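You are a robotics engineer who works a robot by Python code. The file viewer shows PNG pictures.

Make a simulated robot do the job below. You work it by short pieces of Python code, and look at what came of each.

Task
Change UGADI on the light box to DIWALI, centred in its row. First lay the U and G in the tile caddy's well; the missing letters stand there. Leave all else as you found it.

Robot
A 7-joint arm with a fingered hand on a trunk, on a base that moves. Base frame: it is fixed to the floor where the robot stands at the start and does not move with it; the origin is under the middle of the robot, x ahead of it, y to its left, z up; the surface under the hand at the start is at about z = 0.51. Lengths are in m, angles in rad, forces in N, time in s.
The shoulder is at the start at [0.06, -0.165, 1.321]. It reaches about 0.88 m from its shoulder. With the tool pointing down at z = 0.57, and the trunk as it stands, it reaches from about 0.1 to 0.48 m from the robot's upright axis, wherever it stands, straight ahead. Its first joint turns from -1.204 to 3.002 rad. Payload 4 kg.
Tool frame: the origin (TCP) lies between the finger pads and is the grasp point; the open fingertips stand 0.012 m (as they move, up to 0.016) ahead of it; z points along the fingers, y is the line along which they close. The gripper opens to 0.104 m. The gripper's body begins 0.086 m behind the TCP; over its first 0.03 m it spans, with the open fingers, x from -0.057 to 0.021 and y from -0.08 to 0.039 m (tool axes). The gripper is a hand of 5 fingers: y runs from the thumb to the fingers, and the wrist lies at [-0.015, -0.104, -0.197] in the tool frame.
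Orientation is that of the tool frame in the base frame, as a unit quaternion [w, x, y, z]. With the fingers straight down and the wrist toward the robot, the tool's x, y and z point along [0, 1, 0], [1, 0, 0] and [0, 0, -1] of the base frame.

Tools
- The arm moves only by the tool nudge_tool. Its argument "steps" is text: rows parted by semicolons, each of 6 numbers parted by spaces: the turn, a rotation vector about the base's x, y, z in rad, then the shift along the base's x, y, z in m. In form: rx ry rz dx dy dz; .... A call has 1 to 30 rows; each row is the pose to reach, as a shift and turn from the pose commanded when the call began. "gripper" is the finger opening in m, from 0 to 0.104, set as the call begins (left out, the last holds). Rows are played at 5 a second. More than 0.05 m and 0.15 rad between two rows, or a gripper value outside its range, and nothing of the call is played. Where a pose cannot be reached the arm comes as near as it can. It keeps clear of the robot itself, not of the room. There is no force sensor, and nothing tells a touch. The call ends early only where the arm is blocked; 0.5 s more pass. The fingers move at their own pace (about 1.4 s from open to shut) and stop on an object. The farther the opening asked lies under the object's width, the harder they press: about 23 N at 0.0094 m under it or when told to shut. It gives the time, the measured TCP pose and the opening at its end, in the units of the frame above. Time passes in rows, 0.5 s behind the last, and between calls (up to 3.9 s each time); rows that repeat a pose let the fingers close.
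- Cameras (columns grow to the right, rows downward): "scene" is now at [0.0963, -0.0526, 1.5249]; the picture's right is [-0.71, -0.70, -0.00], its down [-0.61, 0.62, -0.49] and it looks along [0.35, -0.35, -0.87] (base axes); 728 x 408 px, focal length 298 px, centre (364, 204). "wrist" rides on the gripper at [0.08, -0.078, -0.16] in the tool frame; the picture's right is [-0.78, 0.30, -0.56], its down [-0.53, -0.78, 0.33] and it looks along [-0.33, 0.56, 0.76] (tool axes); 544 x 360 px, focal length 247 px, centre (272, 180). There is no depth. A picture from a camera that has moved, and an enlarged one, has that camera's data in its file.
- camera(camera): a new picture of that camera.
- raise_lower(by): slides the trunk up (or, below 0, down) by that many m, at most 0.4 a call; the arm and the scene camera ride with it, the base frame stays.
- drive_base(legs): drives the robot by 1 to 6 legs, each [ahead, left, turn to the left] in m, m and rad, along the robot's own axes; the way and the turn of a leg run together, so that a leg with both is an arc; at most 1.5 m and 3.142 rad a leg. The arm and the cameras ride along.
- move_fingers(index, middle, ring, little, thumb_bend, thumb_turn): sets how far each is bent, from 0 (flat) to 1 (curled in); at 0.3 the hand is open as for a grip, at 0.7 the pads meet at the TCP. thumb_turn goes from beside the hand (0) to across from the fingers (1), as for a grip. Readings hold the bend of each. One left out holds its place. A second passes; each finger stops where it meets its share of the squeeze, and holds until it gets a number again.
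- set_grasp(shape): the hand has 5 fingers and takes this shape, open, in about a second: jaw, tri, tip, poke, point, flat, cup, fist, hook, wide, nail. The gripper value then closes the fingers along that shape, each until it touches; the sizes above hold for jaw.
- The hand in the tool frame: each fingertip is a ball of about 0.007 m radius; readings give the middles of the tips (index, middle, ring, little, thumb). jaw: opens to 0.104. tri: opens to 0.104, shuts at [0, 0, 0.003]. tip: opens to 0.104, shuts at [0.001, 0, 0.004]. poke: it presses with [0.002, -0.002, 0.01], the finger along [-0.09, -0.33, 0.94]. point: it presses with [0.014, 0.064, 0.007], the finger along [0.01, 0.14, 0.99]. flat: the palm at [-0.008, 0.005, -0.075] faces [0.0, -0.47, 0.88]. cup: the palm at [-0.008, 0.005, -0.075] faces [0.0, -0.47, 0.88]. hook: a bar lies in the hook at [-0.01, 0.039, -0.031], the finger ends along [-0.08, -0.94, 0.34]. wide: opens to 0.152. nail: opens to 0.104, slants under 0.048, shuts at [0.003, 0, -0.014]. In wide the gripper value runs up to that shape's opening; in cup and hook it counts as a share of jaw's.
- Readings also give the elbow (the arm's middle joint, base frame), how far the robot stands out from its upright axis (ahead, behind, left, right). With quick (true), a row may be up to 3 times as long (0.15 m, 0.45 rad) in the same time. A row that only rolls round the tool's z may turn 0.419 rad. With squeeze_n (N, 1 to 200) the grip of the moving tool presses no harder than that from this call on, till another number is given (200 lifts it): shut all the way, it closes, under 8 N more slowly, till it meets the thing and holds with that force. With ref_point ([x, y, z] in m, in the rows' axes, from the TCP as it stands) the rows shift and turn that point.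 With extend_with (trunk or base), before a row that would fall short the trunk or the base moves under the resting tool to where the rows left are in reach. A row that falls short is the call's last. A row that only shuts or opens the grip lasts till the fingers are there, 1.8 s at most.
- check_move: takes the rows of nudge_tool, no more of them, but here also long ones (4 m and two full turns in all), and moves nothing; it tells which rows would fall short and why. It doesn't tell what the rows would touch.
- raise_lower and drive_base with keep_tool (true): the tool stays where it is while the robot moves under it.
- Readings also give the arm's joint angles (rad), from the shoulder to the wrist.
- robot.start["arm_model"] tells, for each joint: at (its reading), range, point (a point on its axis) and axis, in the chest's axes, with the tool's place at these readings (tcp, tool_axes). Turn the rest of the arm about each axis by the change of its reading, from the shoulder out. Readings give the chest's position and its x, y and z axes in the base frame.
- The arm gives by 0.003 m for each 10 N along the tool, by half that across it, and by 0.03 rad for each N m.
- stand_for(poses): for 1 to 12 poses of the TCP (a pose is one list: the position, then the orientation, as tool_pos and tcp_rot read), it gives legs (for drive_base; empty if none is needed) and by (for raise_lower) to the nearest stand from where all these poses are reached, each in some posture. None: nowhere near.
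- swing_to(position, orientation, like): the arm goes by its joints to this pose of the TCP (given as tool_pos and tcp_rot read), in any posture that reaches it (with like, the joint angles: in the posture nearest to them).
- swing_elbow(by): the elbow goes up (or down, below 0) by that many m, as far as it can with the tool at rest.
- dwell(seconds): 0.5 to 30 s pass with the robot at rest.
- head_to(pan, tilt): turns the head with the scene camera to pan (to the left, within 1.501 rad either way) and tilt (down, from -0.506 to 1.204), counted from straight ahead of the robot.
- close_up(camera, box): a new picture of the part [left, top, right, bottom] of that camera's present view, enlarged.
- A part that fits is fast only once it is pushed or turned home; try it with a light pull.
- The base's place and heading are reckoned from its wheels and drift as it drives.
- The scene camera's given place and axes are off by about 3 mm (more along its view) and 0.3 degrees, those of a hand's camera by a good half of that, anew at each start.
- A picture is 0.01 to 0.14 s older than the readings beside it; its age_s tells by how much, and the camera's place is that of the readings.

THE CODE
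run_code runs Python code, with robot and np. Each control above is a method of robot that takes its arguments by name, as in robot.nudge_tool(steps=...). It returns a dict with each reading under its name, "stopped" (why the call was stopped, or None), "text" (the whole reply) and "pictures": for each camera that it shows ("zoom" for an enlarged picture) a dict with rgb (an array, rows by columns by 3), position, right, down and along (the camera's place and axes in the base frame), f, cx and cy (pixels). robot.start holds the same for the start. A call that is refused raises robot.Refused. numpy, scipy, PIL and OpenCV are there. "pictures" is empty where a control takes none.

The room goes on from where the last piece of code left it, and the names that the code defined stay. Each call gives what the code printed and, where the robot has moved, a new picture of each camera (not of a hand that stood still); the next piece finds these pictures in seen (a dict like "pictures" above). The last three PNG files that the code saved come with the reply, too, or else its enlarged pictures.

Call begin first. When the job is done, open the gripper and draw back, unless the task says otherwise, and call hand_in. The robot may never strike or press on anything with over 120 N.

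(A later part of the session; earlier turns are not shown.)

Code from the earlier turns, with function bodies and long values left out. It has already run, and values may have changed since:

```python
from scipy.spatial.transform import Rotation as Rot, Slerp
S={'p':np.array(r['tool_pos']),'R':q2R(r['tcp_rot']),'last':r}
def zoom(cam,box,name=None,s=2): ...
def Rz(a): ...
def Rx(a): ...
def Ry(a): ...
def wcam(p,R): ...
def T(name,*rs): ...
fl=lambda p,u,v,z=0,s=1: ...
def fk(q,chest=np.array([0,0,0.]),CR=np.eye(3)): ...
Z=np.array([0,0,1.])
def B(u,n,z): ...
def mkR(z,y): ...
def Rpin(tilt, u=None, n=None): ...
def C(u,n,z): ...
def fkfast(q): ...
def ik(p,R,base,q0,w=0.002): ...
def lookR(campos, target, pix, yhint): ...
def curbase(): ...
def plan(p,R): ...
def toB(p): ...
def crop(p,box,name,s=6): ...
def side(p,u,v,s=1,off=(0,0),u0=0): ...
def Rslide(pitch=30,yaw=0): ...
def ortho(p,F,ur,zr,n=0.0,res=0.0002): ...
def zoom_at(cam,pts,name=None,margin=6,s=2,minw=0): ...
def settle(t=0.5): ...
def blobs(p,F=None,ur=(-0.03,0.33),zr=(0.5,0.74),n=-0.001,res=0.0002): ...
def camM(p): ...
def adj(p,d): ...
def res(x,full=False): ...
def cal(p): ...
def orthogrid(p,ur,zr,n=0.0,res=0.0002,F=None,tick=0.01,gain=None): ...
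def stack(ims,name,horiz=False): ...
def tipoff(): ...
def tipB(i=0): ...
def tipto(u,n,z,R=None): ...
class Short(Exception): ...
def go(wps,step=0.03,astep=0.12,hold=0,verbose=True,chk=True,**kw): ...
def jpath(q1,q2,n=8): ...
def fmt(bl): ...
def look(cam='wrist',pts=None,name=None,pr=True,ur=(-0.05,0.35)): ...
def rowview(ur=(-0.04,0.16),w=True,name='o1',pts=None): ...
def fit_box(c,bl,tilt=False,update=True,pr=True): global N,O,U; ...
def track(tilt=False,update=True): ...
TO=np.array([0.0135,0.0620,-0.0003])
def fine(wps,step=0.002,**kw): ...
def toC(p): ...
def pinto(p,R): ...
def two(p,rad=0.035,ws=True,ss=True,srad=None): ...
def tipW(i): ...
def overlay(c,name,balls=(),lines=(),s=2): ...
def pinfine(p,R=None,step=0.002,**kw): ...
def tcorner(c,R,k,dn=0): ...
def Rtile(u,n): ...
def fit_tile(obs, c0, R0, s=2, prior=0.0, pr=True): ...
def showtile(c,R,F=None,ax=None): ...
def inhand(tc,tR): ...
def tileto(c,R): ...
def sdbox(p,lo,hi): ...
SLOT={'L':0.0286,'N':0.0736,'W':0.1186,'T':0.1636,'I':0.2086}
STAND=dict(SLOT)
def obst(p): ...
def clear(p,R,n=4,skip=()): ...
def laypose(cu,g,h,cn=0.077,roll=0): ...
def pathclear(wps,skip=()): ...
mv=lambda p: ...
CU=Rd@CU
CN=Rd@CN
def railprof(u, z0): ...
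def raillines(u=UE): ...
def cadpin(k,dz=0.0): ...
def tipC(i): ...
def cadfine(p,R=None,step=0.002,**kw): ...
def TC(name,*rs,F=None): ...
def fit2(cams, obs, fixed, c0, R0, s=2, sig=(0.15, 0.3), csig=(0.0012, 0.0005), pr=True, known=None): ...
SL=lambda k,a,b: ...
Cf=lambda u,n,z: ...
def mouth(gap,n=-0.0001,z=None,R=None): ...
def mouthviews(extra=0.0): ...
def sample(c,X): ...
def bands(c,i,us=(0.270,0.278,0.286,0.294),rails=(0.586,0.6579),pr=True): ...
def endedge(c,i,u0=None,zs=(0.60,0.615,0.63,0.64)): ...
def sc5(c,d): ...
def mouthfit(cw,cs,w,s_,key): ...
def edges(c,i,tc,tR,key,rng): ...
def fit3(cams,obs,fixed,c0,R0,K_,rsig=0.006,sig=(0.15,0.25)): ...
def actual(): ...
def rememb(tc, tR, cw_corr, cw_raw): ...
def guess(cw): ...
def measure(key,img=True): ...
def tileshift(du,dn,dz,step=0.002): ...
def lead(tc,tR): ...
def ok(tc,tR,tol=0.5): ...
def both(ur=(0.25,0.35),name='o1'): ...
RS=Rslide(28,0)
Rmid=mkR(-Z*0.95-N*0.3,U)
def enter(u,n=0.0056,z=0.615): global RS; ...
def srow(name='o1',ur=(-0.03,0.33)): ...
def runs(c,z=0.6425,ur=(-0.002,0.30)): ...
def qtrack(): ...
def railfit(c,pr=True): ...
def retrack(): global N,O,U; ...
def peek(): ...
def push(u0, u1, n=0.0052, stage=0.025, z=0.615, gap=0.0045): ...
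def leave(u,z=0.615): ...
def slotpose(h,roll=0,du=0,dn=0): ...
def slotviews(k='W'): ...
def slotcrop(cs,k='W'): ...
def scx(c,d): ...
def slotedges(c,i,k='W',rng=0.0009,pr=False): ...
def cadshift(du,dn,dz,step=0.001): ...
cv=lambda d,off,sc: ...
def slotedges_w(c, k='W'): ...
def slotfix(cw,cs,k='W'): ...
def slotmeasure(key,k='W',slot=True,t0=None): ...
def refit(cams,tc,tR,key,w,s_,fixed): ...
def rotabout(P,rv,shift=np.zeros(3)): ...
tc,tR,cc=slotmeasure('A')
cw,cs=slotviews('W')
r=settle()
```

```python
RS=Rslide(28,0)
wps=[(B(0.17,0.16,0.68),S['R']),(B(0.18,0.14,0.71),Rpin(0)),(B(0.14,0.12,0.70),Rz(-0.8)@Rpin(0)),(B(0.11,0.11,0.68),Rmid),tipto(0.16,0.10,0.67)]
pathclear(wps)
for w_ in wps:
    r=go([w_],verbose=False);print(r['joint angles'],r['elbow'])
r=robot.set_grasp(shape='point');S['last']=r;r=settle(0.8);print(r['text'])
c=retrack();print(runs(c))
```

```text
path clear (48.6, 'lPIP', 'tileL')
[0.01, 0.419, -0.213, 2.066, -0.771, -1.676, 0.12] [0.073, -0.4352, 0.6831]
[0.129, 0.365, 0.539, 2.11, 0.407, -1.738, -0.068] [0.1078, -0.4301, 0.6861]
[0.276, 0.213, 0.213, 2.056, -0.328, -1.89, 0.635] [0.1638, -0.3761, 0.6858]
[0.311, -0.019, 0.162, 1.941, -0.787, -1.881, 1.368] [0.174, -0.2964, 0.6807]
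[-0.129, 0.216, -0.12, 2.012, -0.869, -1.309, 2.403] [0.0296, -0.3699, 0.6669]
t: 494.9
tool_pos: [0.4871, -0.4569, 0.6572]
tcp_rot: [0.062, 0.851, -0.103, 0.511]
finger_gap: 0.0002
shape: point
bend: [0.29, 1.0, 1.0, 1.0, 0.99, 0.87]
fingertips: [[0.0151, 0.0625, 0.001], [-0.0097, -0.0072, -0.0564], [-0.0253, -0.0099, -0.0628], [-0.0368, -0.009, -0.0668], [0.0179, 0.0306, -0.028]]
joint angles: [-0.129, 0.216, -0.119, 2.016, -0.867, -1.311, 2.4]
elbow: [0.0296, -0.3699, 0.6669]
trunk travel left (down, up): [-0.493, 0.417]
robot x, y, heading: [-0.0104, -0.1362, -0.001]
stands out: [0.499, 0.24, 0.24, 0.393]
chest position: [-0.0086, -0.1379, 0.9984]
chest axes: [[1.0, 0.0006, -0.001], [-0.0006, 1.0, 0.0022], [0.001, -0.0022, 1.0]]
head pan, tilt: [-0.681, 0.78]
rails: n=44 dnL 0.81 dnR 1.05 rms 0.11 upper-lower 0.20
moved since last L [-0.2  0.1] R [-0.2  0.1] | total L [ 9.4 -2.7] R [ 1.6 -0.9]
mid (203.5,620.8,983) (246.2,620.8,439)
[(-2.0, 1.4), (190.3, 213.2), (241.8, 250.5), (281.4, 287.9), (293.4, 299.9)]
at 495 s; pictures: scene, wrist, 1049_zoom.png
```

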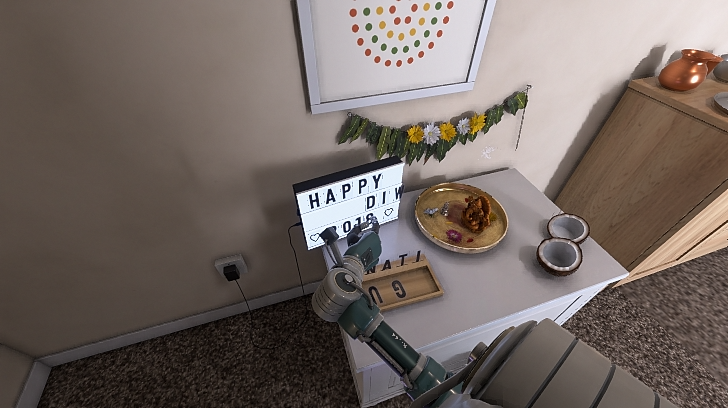

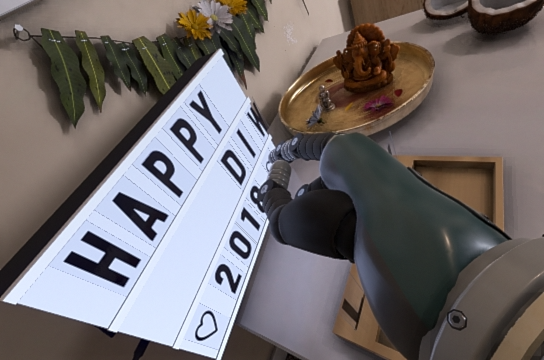

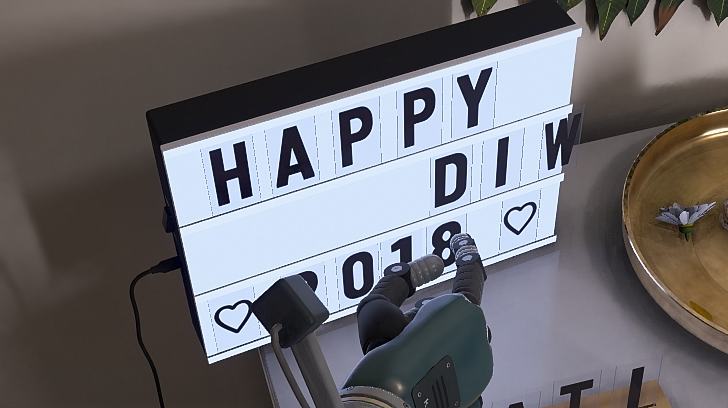

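```python
print(TO)
u=push(0.2206,0.150,gap=0.003)
c=retrack();print(runs(c))
```

```text
[ 0.0135  0.062  -0.0003]
tip [223.4   4.7 614.1] [0.0133, 0.0625, 0.0004] 0.29 errB [-0.7  0.  -0.5]
edge->195.6 errB [-0.7 -0.4 -2. ] box dn here -1.1 lean 0.2 [(-2.0, 1.5), (71.1, 95.7), (173.4, 197.0), (241.4, 249.6), (281.0, 287.2), (292.3, 299.9)]
edge->170.6 errB [ 0.8 -0.4 -1. ] box dn here -1.1 lean 0.2 [(-2.0, 1.6), (39.6, 65.1), (148.4, 172.3), (241.4, 249.6), (281.0, 287.1), (292.2, 299.9)]
edge->150.0 errB [ 0.   0.4 -0.7] box dn here -0.8 lean 0.2 [(-2.0, 1.7), (13.4, 38.5), (127.8, 151.0), (241.2, 249.4), (280.8, 287.2), (292.2, 299.9)]
rails: n=38 dnL 0.90 dnR 0.89 rms 0.09 upper-lower 0.17
moved since last L [-0.3 -0.3] R [ 1.9 -0.9] | total L [ 9.1 -3. ] R [ 3.5 -1.8]
mid (140.5,620.8,983) (246.0,620.6,441)
[(-2.0, 1.3), (127.6, 150.3), (241.8, 250.1), (281.6, 287.7), (293.6, 299.9)]
at 512 s; pictures: scene, wrist, 1068_zoom.png, 1073_zoom.png, 1080_zoom.png
```

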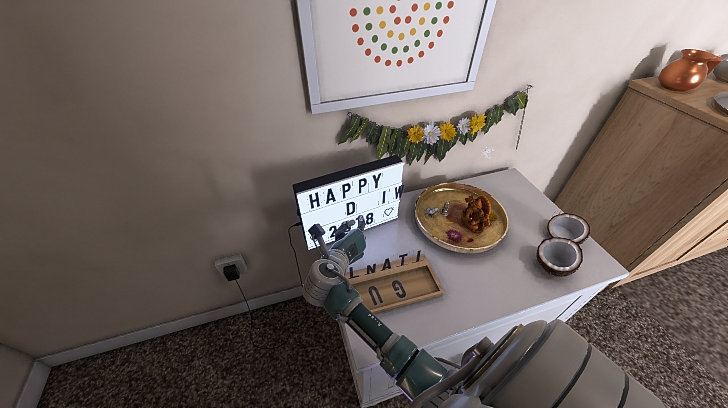

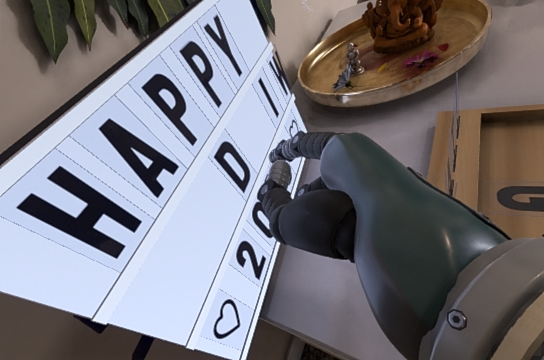

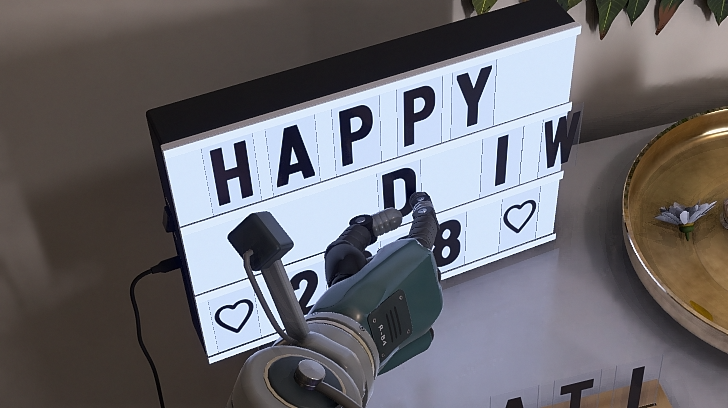

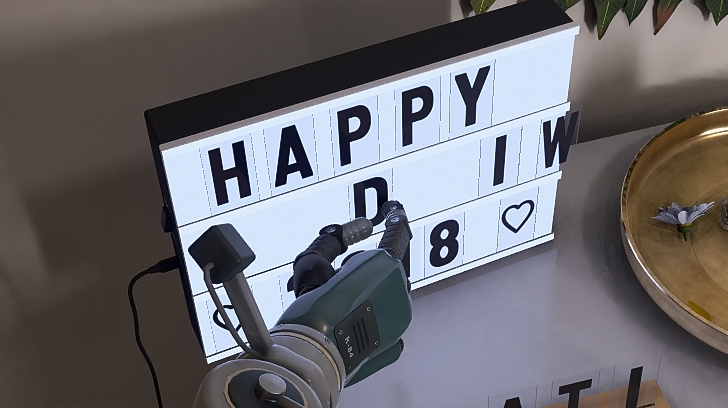

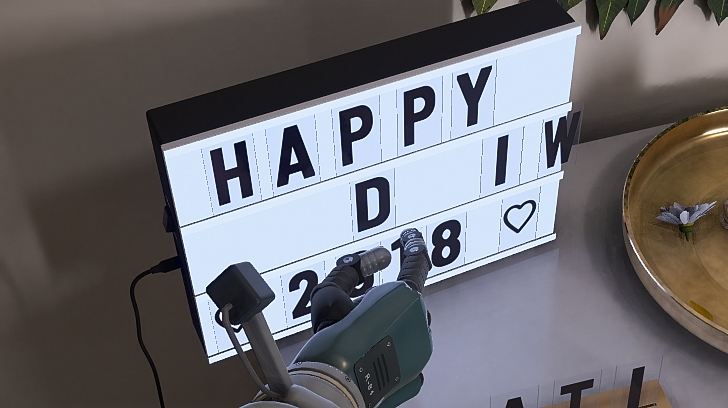

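```python
u=push(0.1577,0.078,gap=0.007)
c=retrack();print(runs(c))
```

```text
tip [166.9   5.1 615.1] [0.0139, 0.0636, 0.0002] 0.29 errB [0.5 0.4 0.3]
edge->132.7 errB [-0.7  0.3 -2.2] box dn here -0.1 lean 0.2 [(-2.0, 17.5), (101.7, 124.7), (241.6, 250.0), (281.1, 287.6), (293.2, 299.9)]
edge->107.7 errB [-0.   0.7  0.8] box dn here -0.2 lean 0.2 [(78.1, 101.5), (241.6, 249.9), (281.1, 287.6), (293.2, 299.9)]
edge->82.7 errB [-1.1 -0.6 -0.1] box dn here -0.3 lean 0.2 [(-2.0, 1.0), (53.8, 77.2), (241.6, 249.9), (281.1, 287.6), (293.2, 299.9)]
edge->78.0 errB [-0.8  0.8 -0.9] box dn here -0.5 lean 0.1 [(45.7, 69.6), (241.5, 249.9), (281.0, 287.6), (293.1, 299.9)]
rails: n=43 dnL 0.34 dnR 0.66 rms 0.09 upper-lower 0.18
moved since last L [0.4 0.1] R [0.2 0.1] | total L [ 9.5 -2.9] R [ 3.7 -1.6]
mid (60.5,620.3,967) (246.0,620.7,441)
[(-2.0, 1.2), (47.5, 69.3), (241.9, 250.2), (282.1, 288.2), (294.3, 299.9)]
at 531 s; pictures: scene, wrist, 1104_zoom.png, 1109_zoom.png, 1116_zoom.png
```

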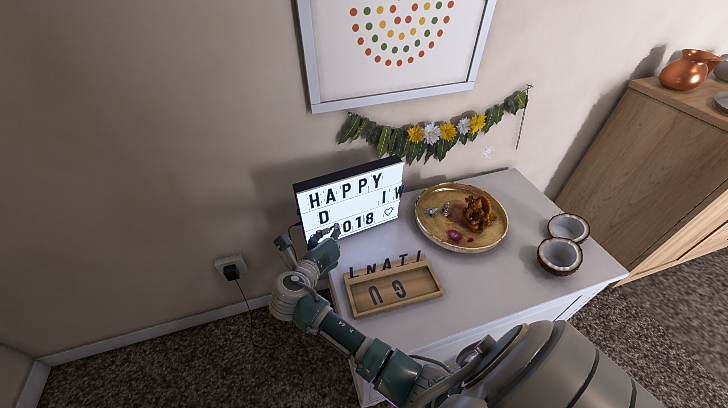

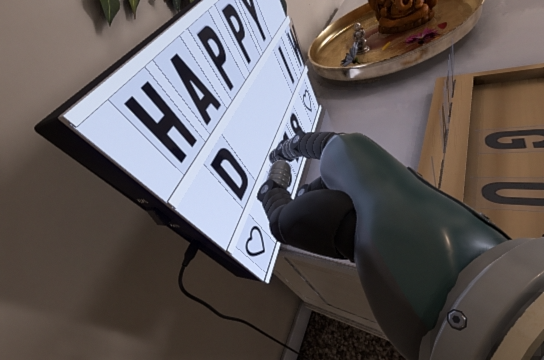

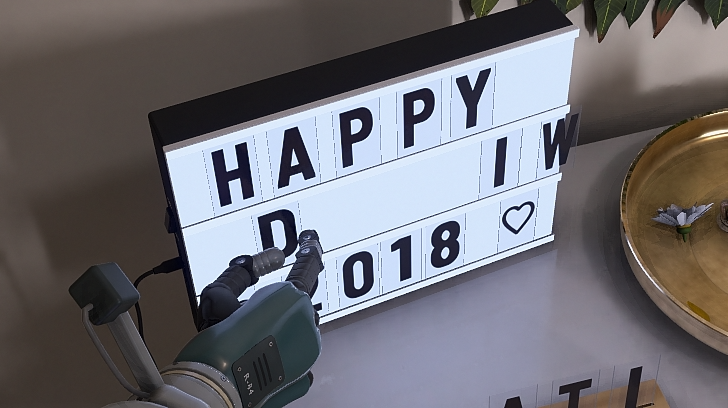

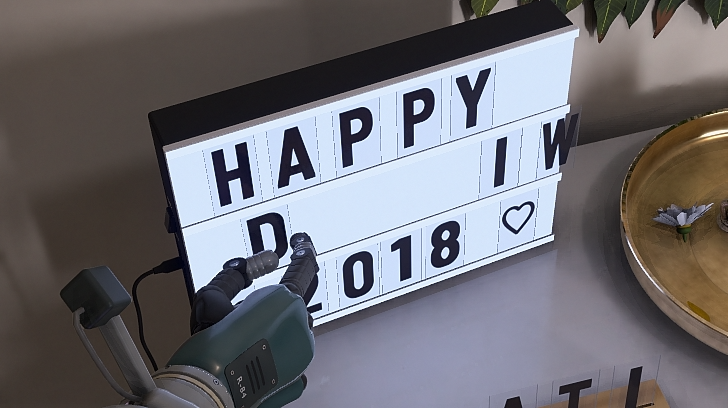

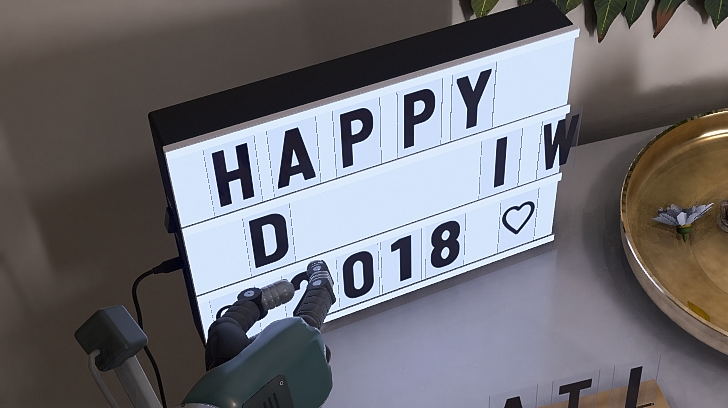

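```python
u=push(0.0777,0.0710,gap=0.006)
c=retrack();print(runs(c))
```

```text
tip [ 84.3   5.2 614.8] [0.0134, 0.063, -0.0001] 0.28 errB [-0.4  0.   0.1]
edge->71.0 errB [0.1 1.3 0.1] box dn here 0.0 lean 0.2 [(-2.0, 1.2), (40.5, 63.1), (241.8, 250.1), (281.4, 287.8), (293.4, 299.9)]
rails: n=42 dnL 0.89 dnR 0.85 rms 0.10 upper-lower 0.19
moved since last L [0. 0.] R [0. 0.] | total L [ 9.5 -2.9] R [ 3.7 -1.6]
mid (53.5,620.8,985) (246.0,620.6,440)
[(-2.0, 1.3), (40.4, 63.1), (241.8, 250.2), (281.6, 287.9), (293.6, 299.9)]
at 539 s; pictures: scene, wrist, 1130_zoom.png, 1137_zoom.png
```

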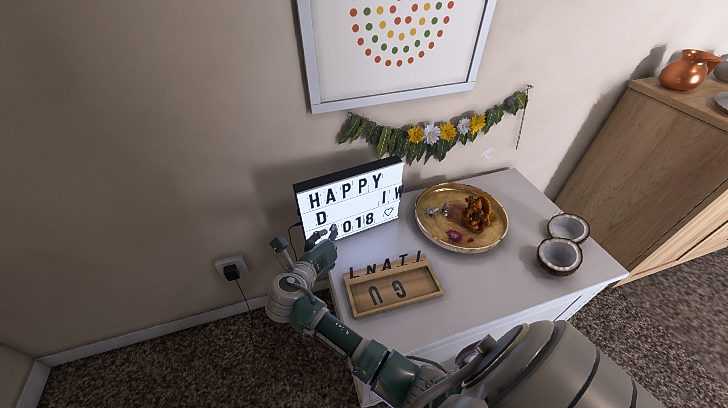

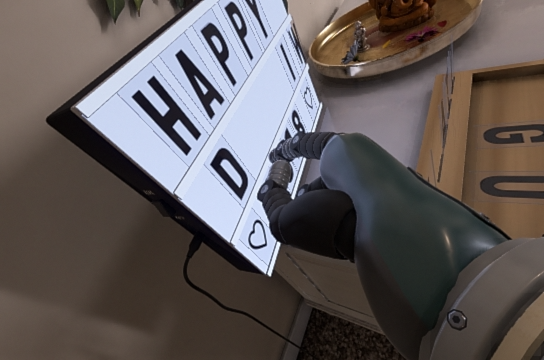

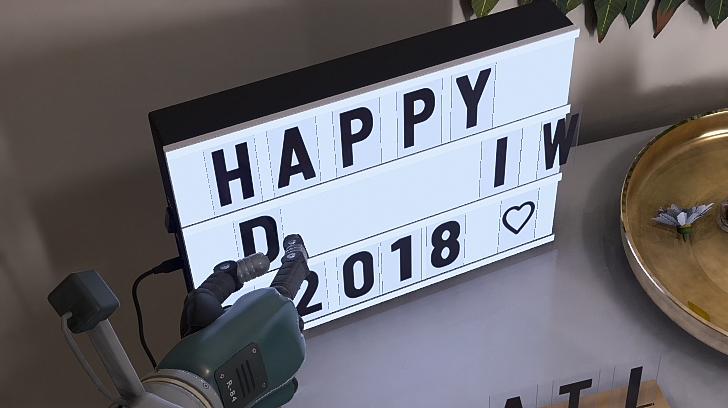

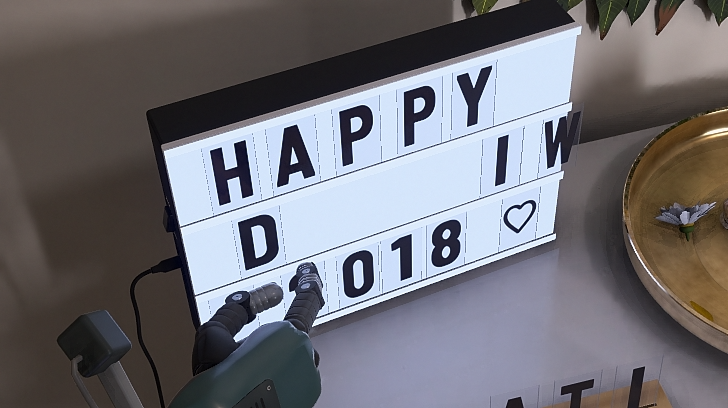

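```python
u=push(0.2632,0.116,gap=0.006)
c=retrack();print(runs(c))
```

```text
tip [269.4   6.  615.2] [0.0141, 0.0628, 0.0004] 0.29 errB [-0.6  1.8  0.1]
edge->238.2 errB [-0.6 -0.1 -0.5] box dn here -1.0 lean 0.2 [(-2.0, 1.6), (40.7, 63.4), (125.1, 151.8), (217.1, 225.6), (281.0, 287.4), (292.6, 299.9)]
edge->213.2 errB [-1.2  0.9 -0.9] box dn here -1.0 lean 0.2 [(-2.0, 1.7), (40.7, 63.5), (95.5, 118.5), (193.4, 201.7), (281.0, 287.4), (292.5, 299.9)]
edge->188.2 errB [ 0.6  0.3 -0.4] box dn here -0.7 lean 0.1 [(-2.0, 1.6), (40.6, 88.3), (170.5, 178.8), (280.9, 287.4), (292.8, 299.9)]
edge->163.2 errB [-0.1  0.8 -1. ] box dn here -0.6 lean 0.2 [(-2.0, 1.5), (32.3, 63.4), (149.4, 157.9), (280.9, 287.3), (292.7, 299.9)]
edge->138.2 errB [ 1.5  0.2 -1.2] box dn here -0.5 lean 0.2 [(-2.0, 25.0), (40.7, 63.3), (124.6, 133.1), (280.9, 287.2), (292.6, 299.9)]
edge->116.0 errB [0.1 1.6 1.3] box dn here -0.5 lean 0.2 [(-2.0, 1.3), (40.7, 63.4), (101.6, 110.0), (280.9, 287.1), (292.5, 299.9)]
rails: n=42 dnL 0.83 dnR 0.98 rms 0.09 upper-lower 0.17
moved since last L [-0.3 -0.1] R [ 1.3 -0.5] | total L [ 9.2 -3. ] R [ 5.  -2.1]
mid (53.5,620.8,984) (107.9,620.9,438)
[(-2.0, 1.2), (40.5, 63.1), (103.6, 112.2), (281.4, 287.8), (293.4, 299.9)]
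at 568 s; pictures: scene, wrist, 1171_zoom.png, 1176_zoom.png, 1183_zoom.png
```

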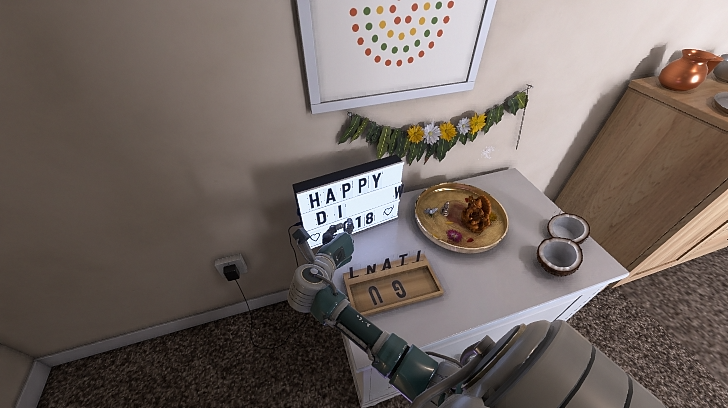

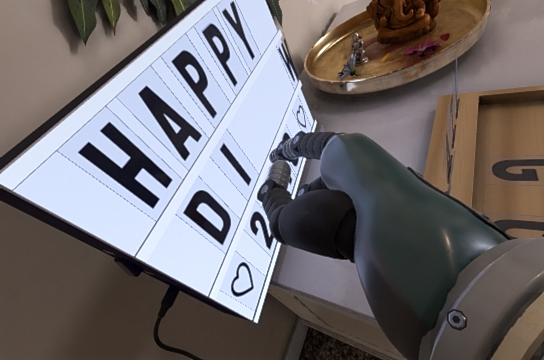

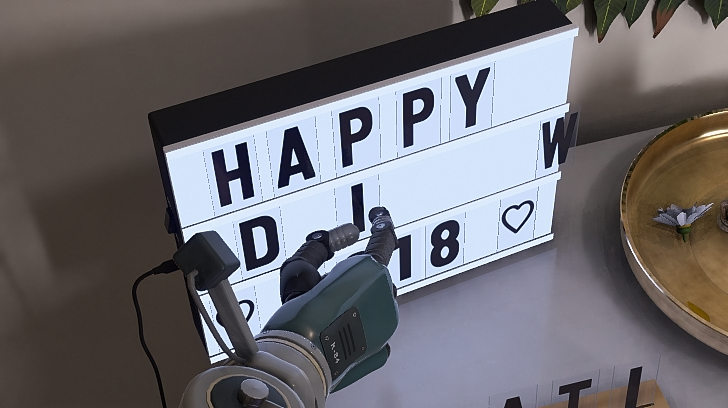

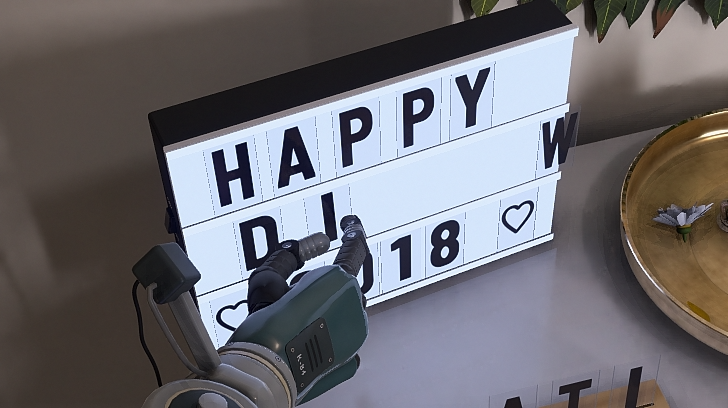

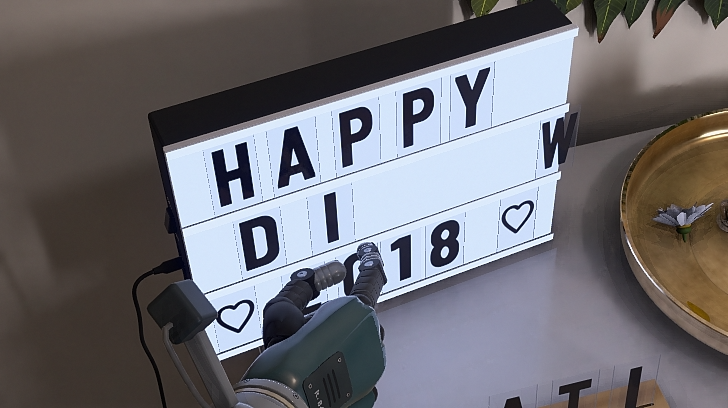

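```python
u=push(0.12505,0.1100,gap=0.006)
c=retrack();print(runs(c))
```

```text
tip [132.    5.2 613.3] [0.0129, 0.0629, 0.0001] 0.29 errB [ 0.  -0.1 -0.8]
edge->110.0 errB [-1.1  2.5 -0.9] box dn here -0.0 lean 0.2 [(-2.0, 1.2), (40.6, 63.2), (94.7, 103.1), (281.4, 287.7), (293.3, 299.9)]
rails: n=44 dnL 0.85 dnR 0.97 rms 0.09 upper-lower 0.17
moved since last L [ 0.  -0.1] R [ 0.  -0.1] | total L [ 9.2 -3.1] R [ 5.  -2.2]
mid (53.5,620.8,983) (99.8,620.3,432)
[(-2.0, 1.2), (40.5, 63.2), (95.8, 104.1), (281.4, 287.8), (293.4, 299.9)]
at 576 s; pictures: scene, wrist, 1197_zoom.png, 1204_zoom.png
```

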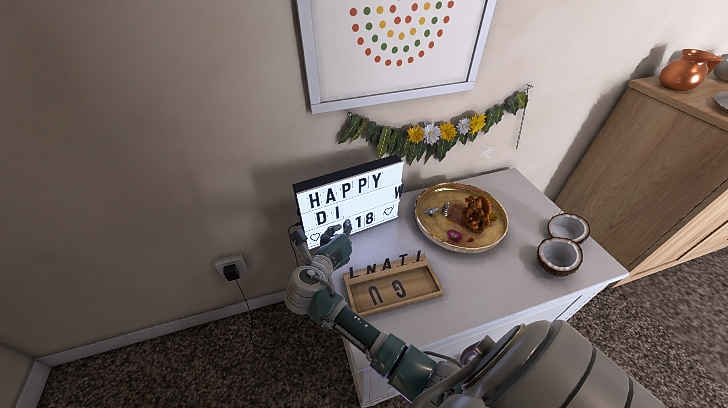

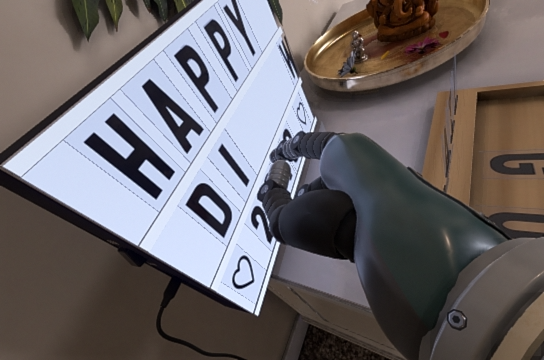

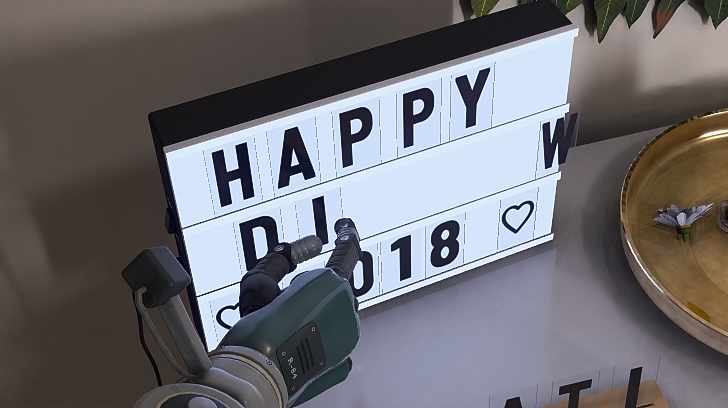

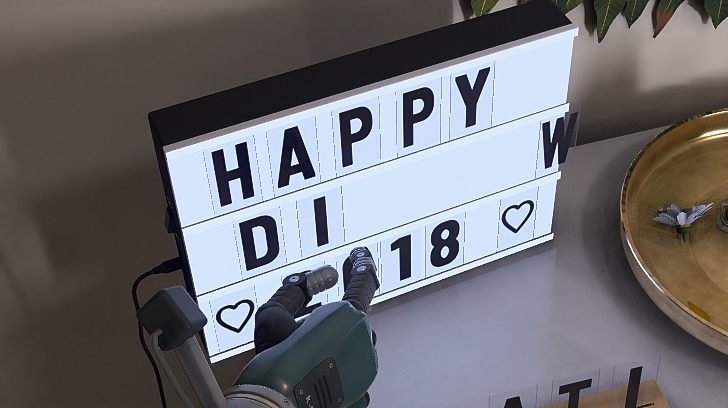

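```python
u=push(0.11695,0.1100,gap=0.005,n=0.0047)
c=retrack();print(runs(c))
```

```text
tip [123.1   6.2 613.9] [0.0129, 0.0629, 0.0001] 0.29 errB [ 0.2  1.5 -0.2]
edge->110.0 errB [-0.3  0.5 -0.8] box dn here -0.1 lean 0.2 [(-2.0, 1.1), (40.4, 63.2), (90.3, 98.6), (281.3, 287.7), (293.3, 299.9)]
rails: n=43 dnL 0.85 dnR 0.93 rms 0.09 upper-lower 0.17
moved since last L [-0.  0.] R [-0.  0.] | total L [ 9.2 -3.1] R [ 5.  -2.1]
mid (53.5,620.8,983) (94.6,620.9,441)
[(-2.0, 1.2), (40.5, 63.1), (90.4, 98.7), (281.4, 287.8), (293.4, 299.9)]
at 585 s; pictures: scene, wrist, 1218_zoom.png, 1225_zoom.png
```

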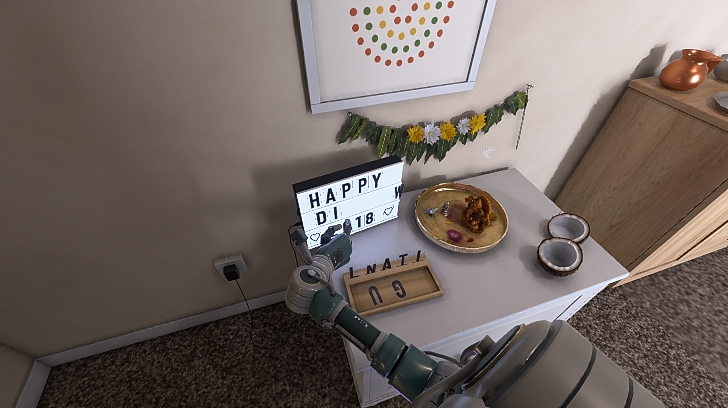

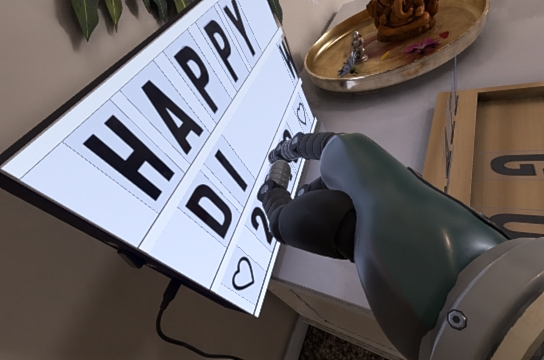

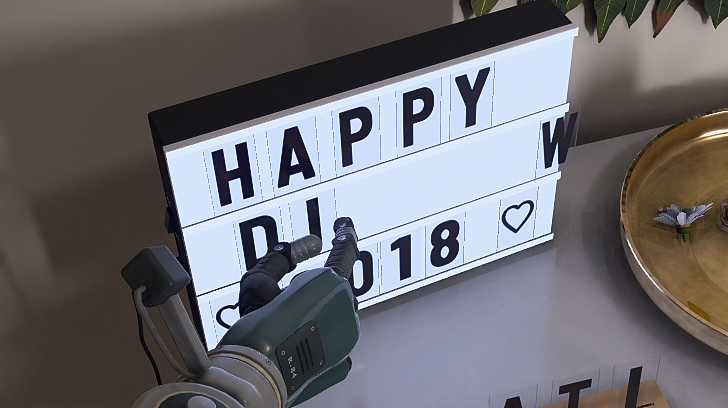

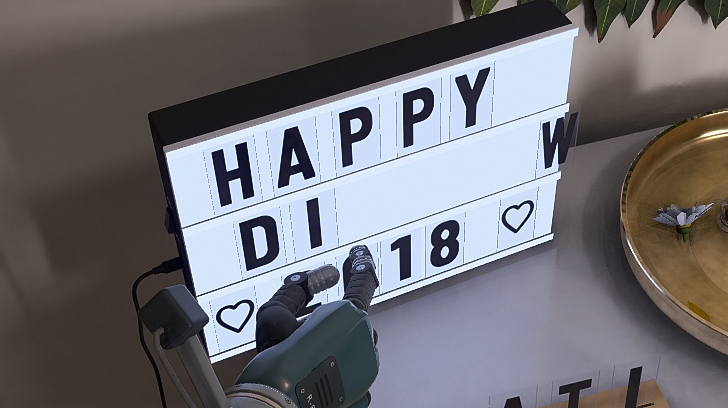

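```python
u=push(0.11175,0.1088,gap=0.005,n=0.0047)
c=retrack();print(runs(c))
```

```text
tip [118.9   6.  613.5] [0.0128, 0.0636, 0.0] 0.29 errB [ 0.5  0.9 -0.6]
edge->108.8 errB [ 0.1  1.1 -1.5] box dn here 0.0 lean 0.2 [(-2.0, 1.1), (40.5, 63.1), (87.2, 95.6), (281.3, 287.7), (293.3, 299.9)]
rails: n=43 dnL 0.85 dnR 0.96 rms 0.09 upper-lower 0.17
moved since last L [ 0.1 -0.1] R [ 0.1 -0.1] | total L [ 9.3 -3.1] R [ 5.1 -2.2]
mid (53.5,620.8,985) (91.0,620.8,441)
[(-2.0, 1.2), (40.5, 63.1), (86.7, 95.2), (281.4, 287.9), (293.4, 299.9)]
at 592 s; pictures: scene, wrist, 1239_zoom.png, 1246_zoom.png
```

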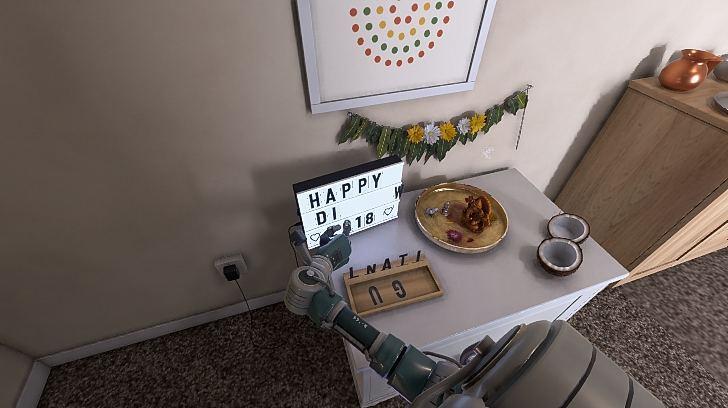

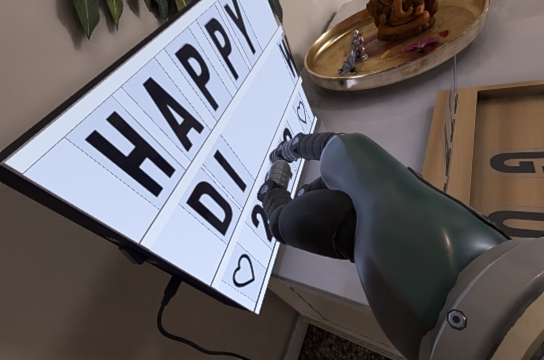

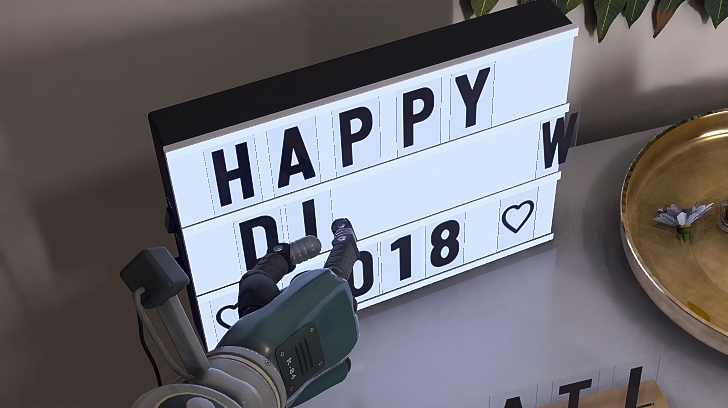

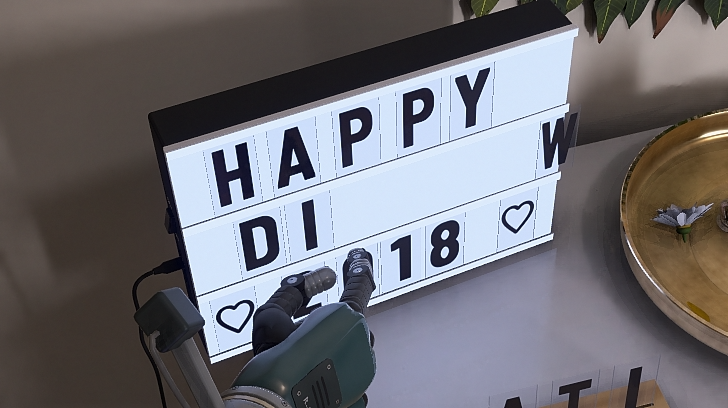

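```python
def pushin(z=0.615,uend=0.285):
    global RS
    RS=Rslide(28,0)
    wps=[tipto(0.328,0.035,z),tipto(0.328,0.002,z)];pathclear(wps)
    go(wps[:1],verbose=False);go([tipto(0.328,0.012,z)],step=0.005,verbose=False);fine([tipto(0.328,0.002,z)],step=0.003)
    fine([tipto(0.3115,0.002,z)],step=0.0015);c,co,tl=peek();print(runs(c,ur=(0.2,0.3)),(co*1000).round(1))
    fine([tipto(0.308,0.0042,z),tipto(0.304,0.0049,z),tipto(uend+0.002,0.0049,z)],step=0.0015);c,co,tl=peek();print(runs(c,ur=(0.2,0.3)),(co*1000).round(1))
pushin()
```

```text
path clear (-7.1, 'iTip', 'box')
tip [327.7   4.3 612.7] [0.0129, 0.0625, -0.0006] 0.29 errB [-0.8  1.5 -1.7]
tip [311.5   4.  614.3] [0.0129, 0.0625, -0.0006] 0.29 errB [-0.5  1.2 -0.1]
[(210.9, 241.2), (275.1, 281.4), (287.0, 293.0)] [0.1 0.5]
tip [288.2   4.1 614.2] [0.0147, 0.0629, 0.0003] 0.29 errB [ 0.2  0.  -1.5]
[(200.0, 210.0), (252.5, 259.0), (264.4, 271.1), (276.5, 282.6)] [ 0.1 -1.7]
at 605 s; pictures: scene, wrist, 1259_zoom.png, 1264_zoom.png
```

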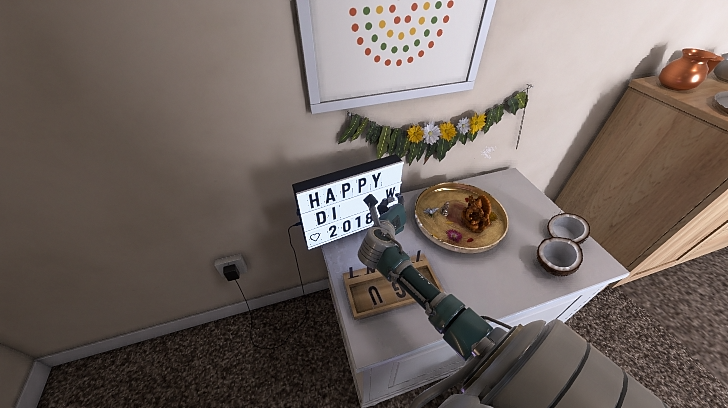

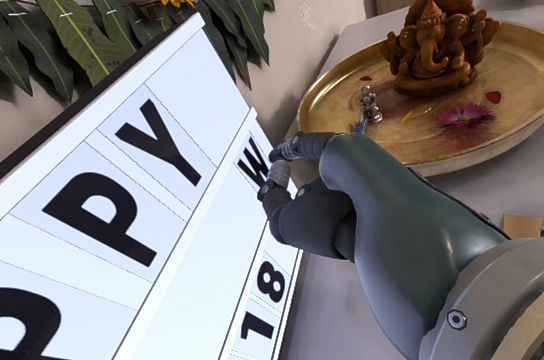

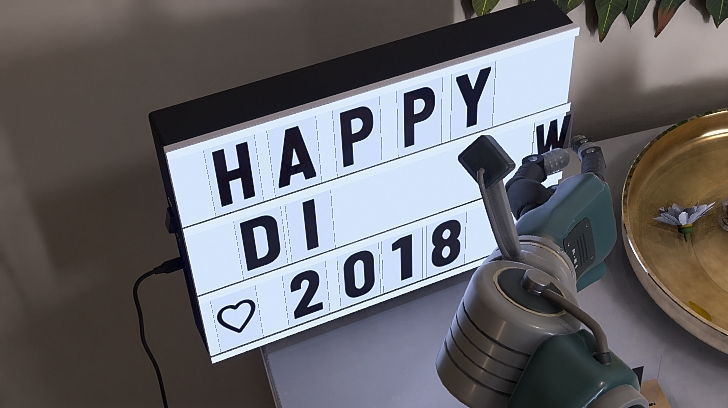

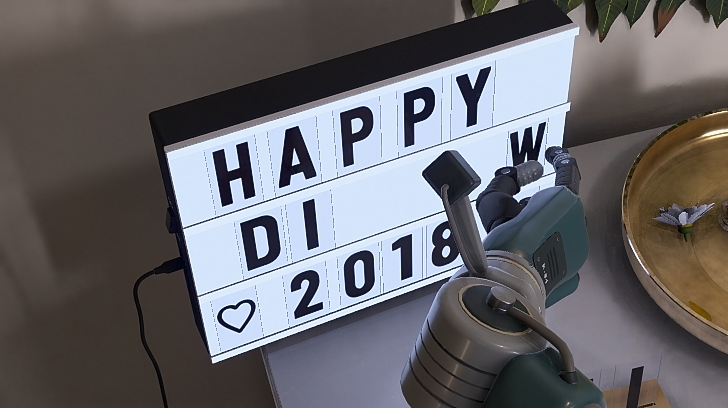

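```python
def pushon(u0,u1,n=0.0049,stage=0.03,z=0.615):
    u=u0
    while u>u1+1e-6:
        un=max(u1,u-stage)
        go([tipto(un+0.002,n,z)],step=0.002,verbose=False);r=settle();c,co,tl=peek();cur=runs(c)
        print('edge->%.1f'%(un*1000),'errB',((toB(r['tool_pos'])-toB(S['p']))*1000).round(1),'box dn here %.1f lean %.1f'%((co[0]+co[1]*un)*1000,tl*1000),[x for x in cur if x[1]>un*1000-40])
        if abs(co[0]+co[1]*un)>0.004: print('BOX GAVE');break
        if any(un*1000+8<(a+b)/2<u*1000-2 for a,b in cur) or not any(un*1000-34<(a+b)/2<un*1000 for a,b in cur): print('LOST?');break
        u=un
    leave(un+0.002,z);return u
u=pushon(0.285,0.151)
c=retrack();print(runs(c))
```

```text
edge->255.0 errB [ 1.   0.8 -0.5] box dn here -0.3 lean 0.2 [(223.8, 230.2), (235.6, 242.1), (248.0, 253.9)]
edge->225.0 errB [ 0.   2.  -1.3] box dn here -0.3 lean 0.2 [(194.1, 200.5), (206.1, 212.6), (218.1, 224.2)]
edge->195.0 errB [0.8 1.5 1. ] box dn here -0.3 lean 0.2 [(164.4, 170.8), (176.1, 182.9), (188.2, 194.4)]
edge->165.0 errB [ 0.3  0.7 -1.3] box dn here -0.3 lean 0.2 [(134.2, 140.5), (146.2, 152.5), (158.2, 164.3)]
edge->151.0 errB [-0.1  0.6 -1.3] box dn here -0.2 lean 0.2 [(120.4, 126.7), (132.1, 138.9), (144.5, 150.6)]
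rails: n=38 dnL 0.73 dnR 1.27 rms 0.09 upper-lower 0.17
moved since last L [-0.1  0.1] R [ 0.6 -0.1] | total L [ 9.2 -3.1] R [ 5.7 -2.3]
mid (91.1,621.0,438) (134.1,620.9,1012)
[(-2.0, 1.2), (40.5, 63.2), (86.9, 95.2), (119.0, 125.2), (130.8, 137.4), (143.1, 149.3)]
at 625 s; pictures: scene, wrist, 1285_zoom.png, 1290_zoom.png, 1297_zoom.png
```

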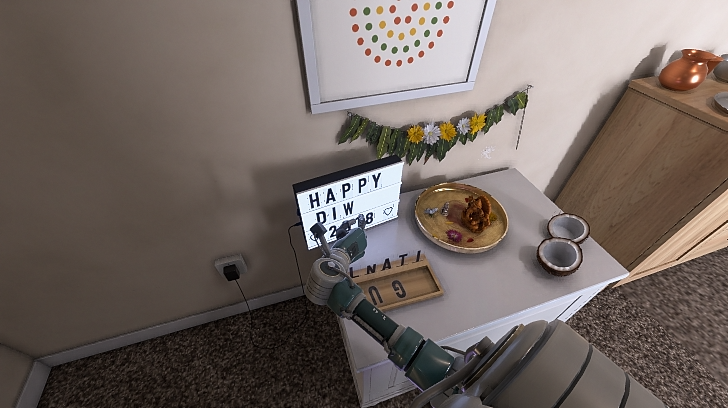

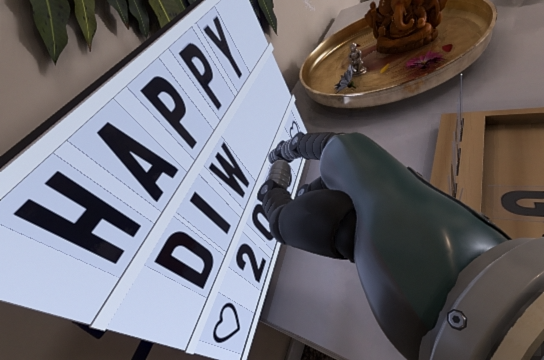

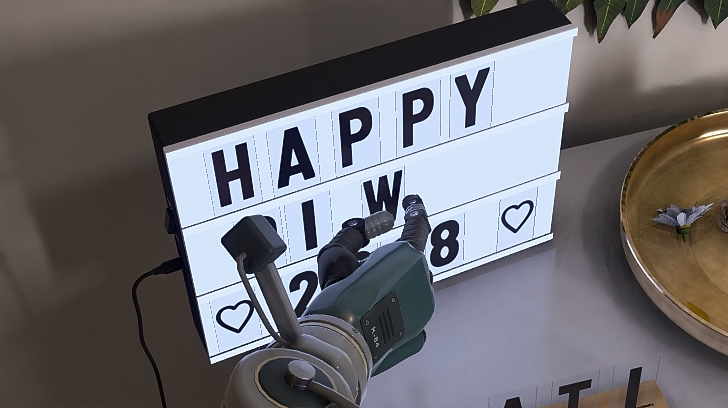

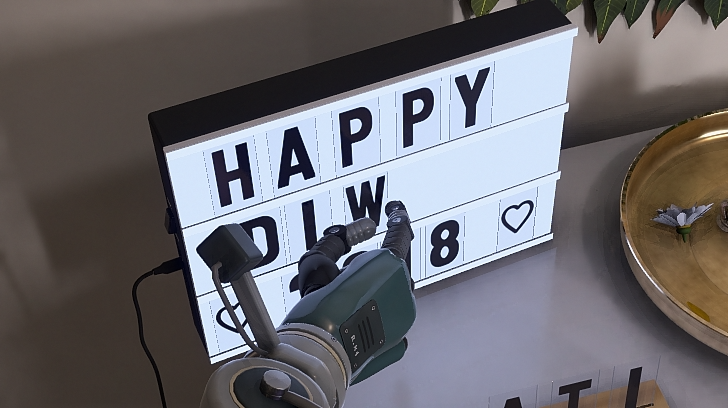

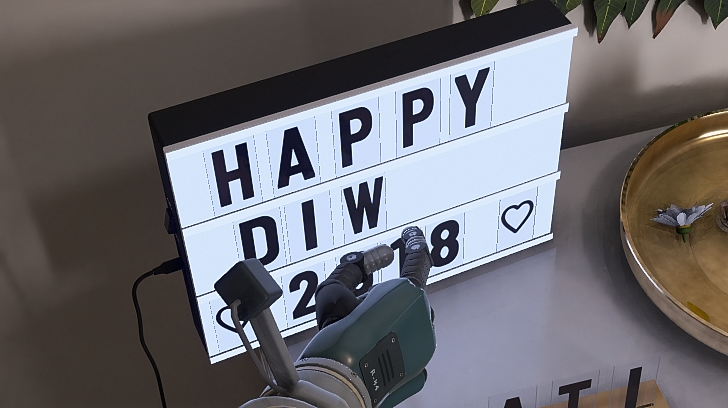

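```python
u=push(0.15125,0.1485,gap=0.005,n=0.0048)
c=retrack();print(runs(c))
```

```text
tip [157.4   4.  612.2] [0.0139, 0.0626, 0.001] 0.28 errB [ 0.5  0.1 -2.4]
edge->148.5 errB [ 0.1 -0.  -0.1] box dn here 0.1 lean 0.2 [(-2.0, 1.3), (11.0, 38.5), (40.4, 63.3), (86.9, 95.2), (116.8, 123.3), (128.8, 135.3), (140.9, 147.0)]
rails: n=39 dnL 0.89 dnR 0.96 rms 0.09 upper-lower 0.16
moved since last L [-0.  -0.1] R [-0.  -0.2] | total L [ 9.2 -3.2] R [ 5.7 -2.4]
mid (91.0,621.0,440) (132.5,620.8,1012)
[(-2.0, 1.1), (40.4, 63.3), (86.8, 95.1), (117.4, 123.6), (129.1, 135.8), (141.5, 147.7)]
at 633 s; pictures: scene, wrist, 1311_zoom.png, 1318_zoom.png
```

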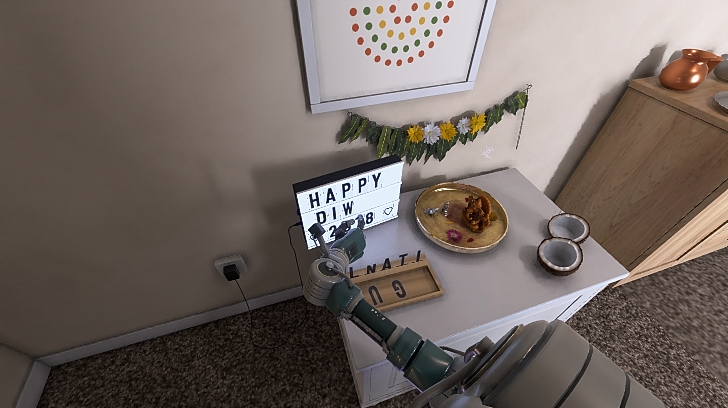

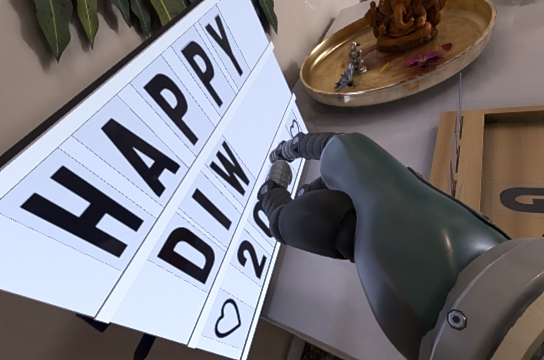

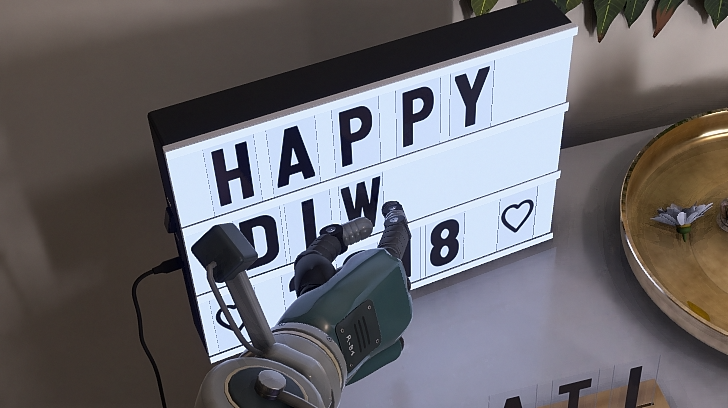

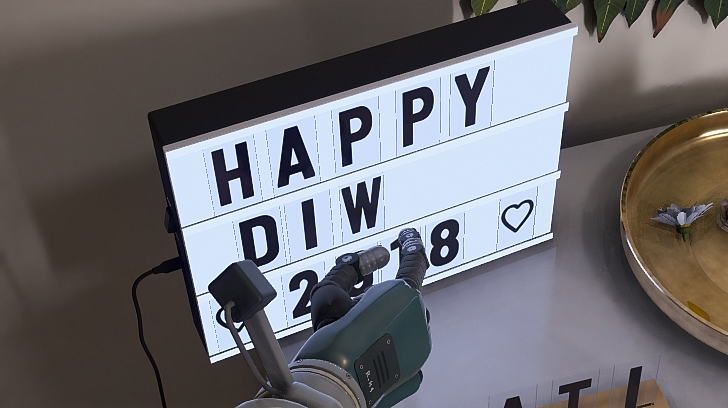

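```python
u=push(0.14965,0.1470,gap=0.005,n=0.0048)
c=retrack();print(runs(c))
go([tipto(0.16,0.10,0.67)],verbose=False)
r=robot.set_grasp(shape='tip');S['last']=r
go([(S['p'],None)],hold=6,gripper=0.013,squeeze_n=20,verbose=False)
RP=Rpin(-18,CU,CN)
wps=[(B(0.11,0.11,0.68),Rmid),(B(0.14,0.12,0.70),Rz(-0.8)@Rpin(0)),(B(0.18,0.14,0.70),Rpin(0)),pinto(C(SLOT['W']+0.011,0.0195,0.63),RP)]
pathclear(wps)
for w_ in wps:
    r=go([w_],verbose=False);print(r['joint angles'],r['elbow'])
r=settle();print(r['finger_gap'],tipC(0),tipC(4))
cw,cs=slotviews('W');overlay(cs,'o2')
```

```text
tip [155.7   5.9 613.5] [0.0135, 0.0635, 0.0007] 0.29 errB [-0.5  1.7 -0.9]
edge->147.0 errB [ 1.5  1.3 -2.1] box dn here 0.0 lean 0.2 [(-2.0, 1.2), (10.5, 37.2), (40.4, 63.2), (86.8, 95.1), (115.9, 122.5), (128.0, 134.4), (140.0, 146.1)]
rails: n=39 dnL 0.89 dnR 0.94 rms 0.09 upper-lower 0.17
moved since last L [-0.  0.] R [-0.1  0. ] | total L [ 9.2 -3.2] R [ 5.7 -2.4]
mid (91.0,621.0,440) (131.1,620.9,1011)
[(-2.0, 1.2), (40.4, 63.3), (86.8, 95.1), (115.9, 122.4), (127.8, 134.4), (140.1, 146.2)]
path clear (38.9, 'iTip', 'tileW')
[0.29, 0.199, 0.005, 1.943, -0.567, -2.014, 1.557] [0.1652, -0.3684, 0.6874]
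[0.248, 0.353, 0.138, 2.053, -0.19, -1.913, 0.764] [0.1453, -0.4224, 0.6956]
[0.005, 0.548, 0.452, 2.082, 0.552, -1.6, 0.105] [0.0694, -0.4877, 0.7092]
[-0.152, 0.328, 0.653, 2.018, 0.679, -1.401, 0.11] [0.0189, -0.4229, 0.683]
0.0092 [130.8   5.5 628.5] [131.5  32.7 628.7]
at 652 s; pictures: scene, wrist, w1.png, s1.png, o2.png
```

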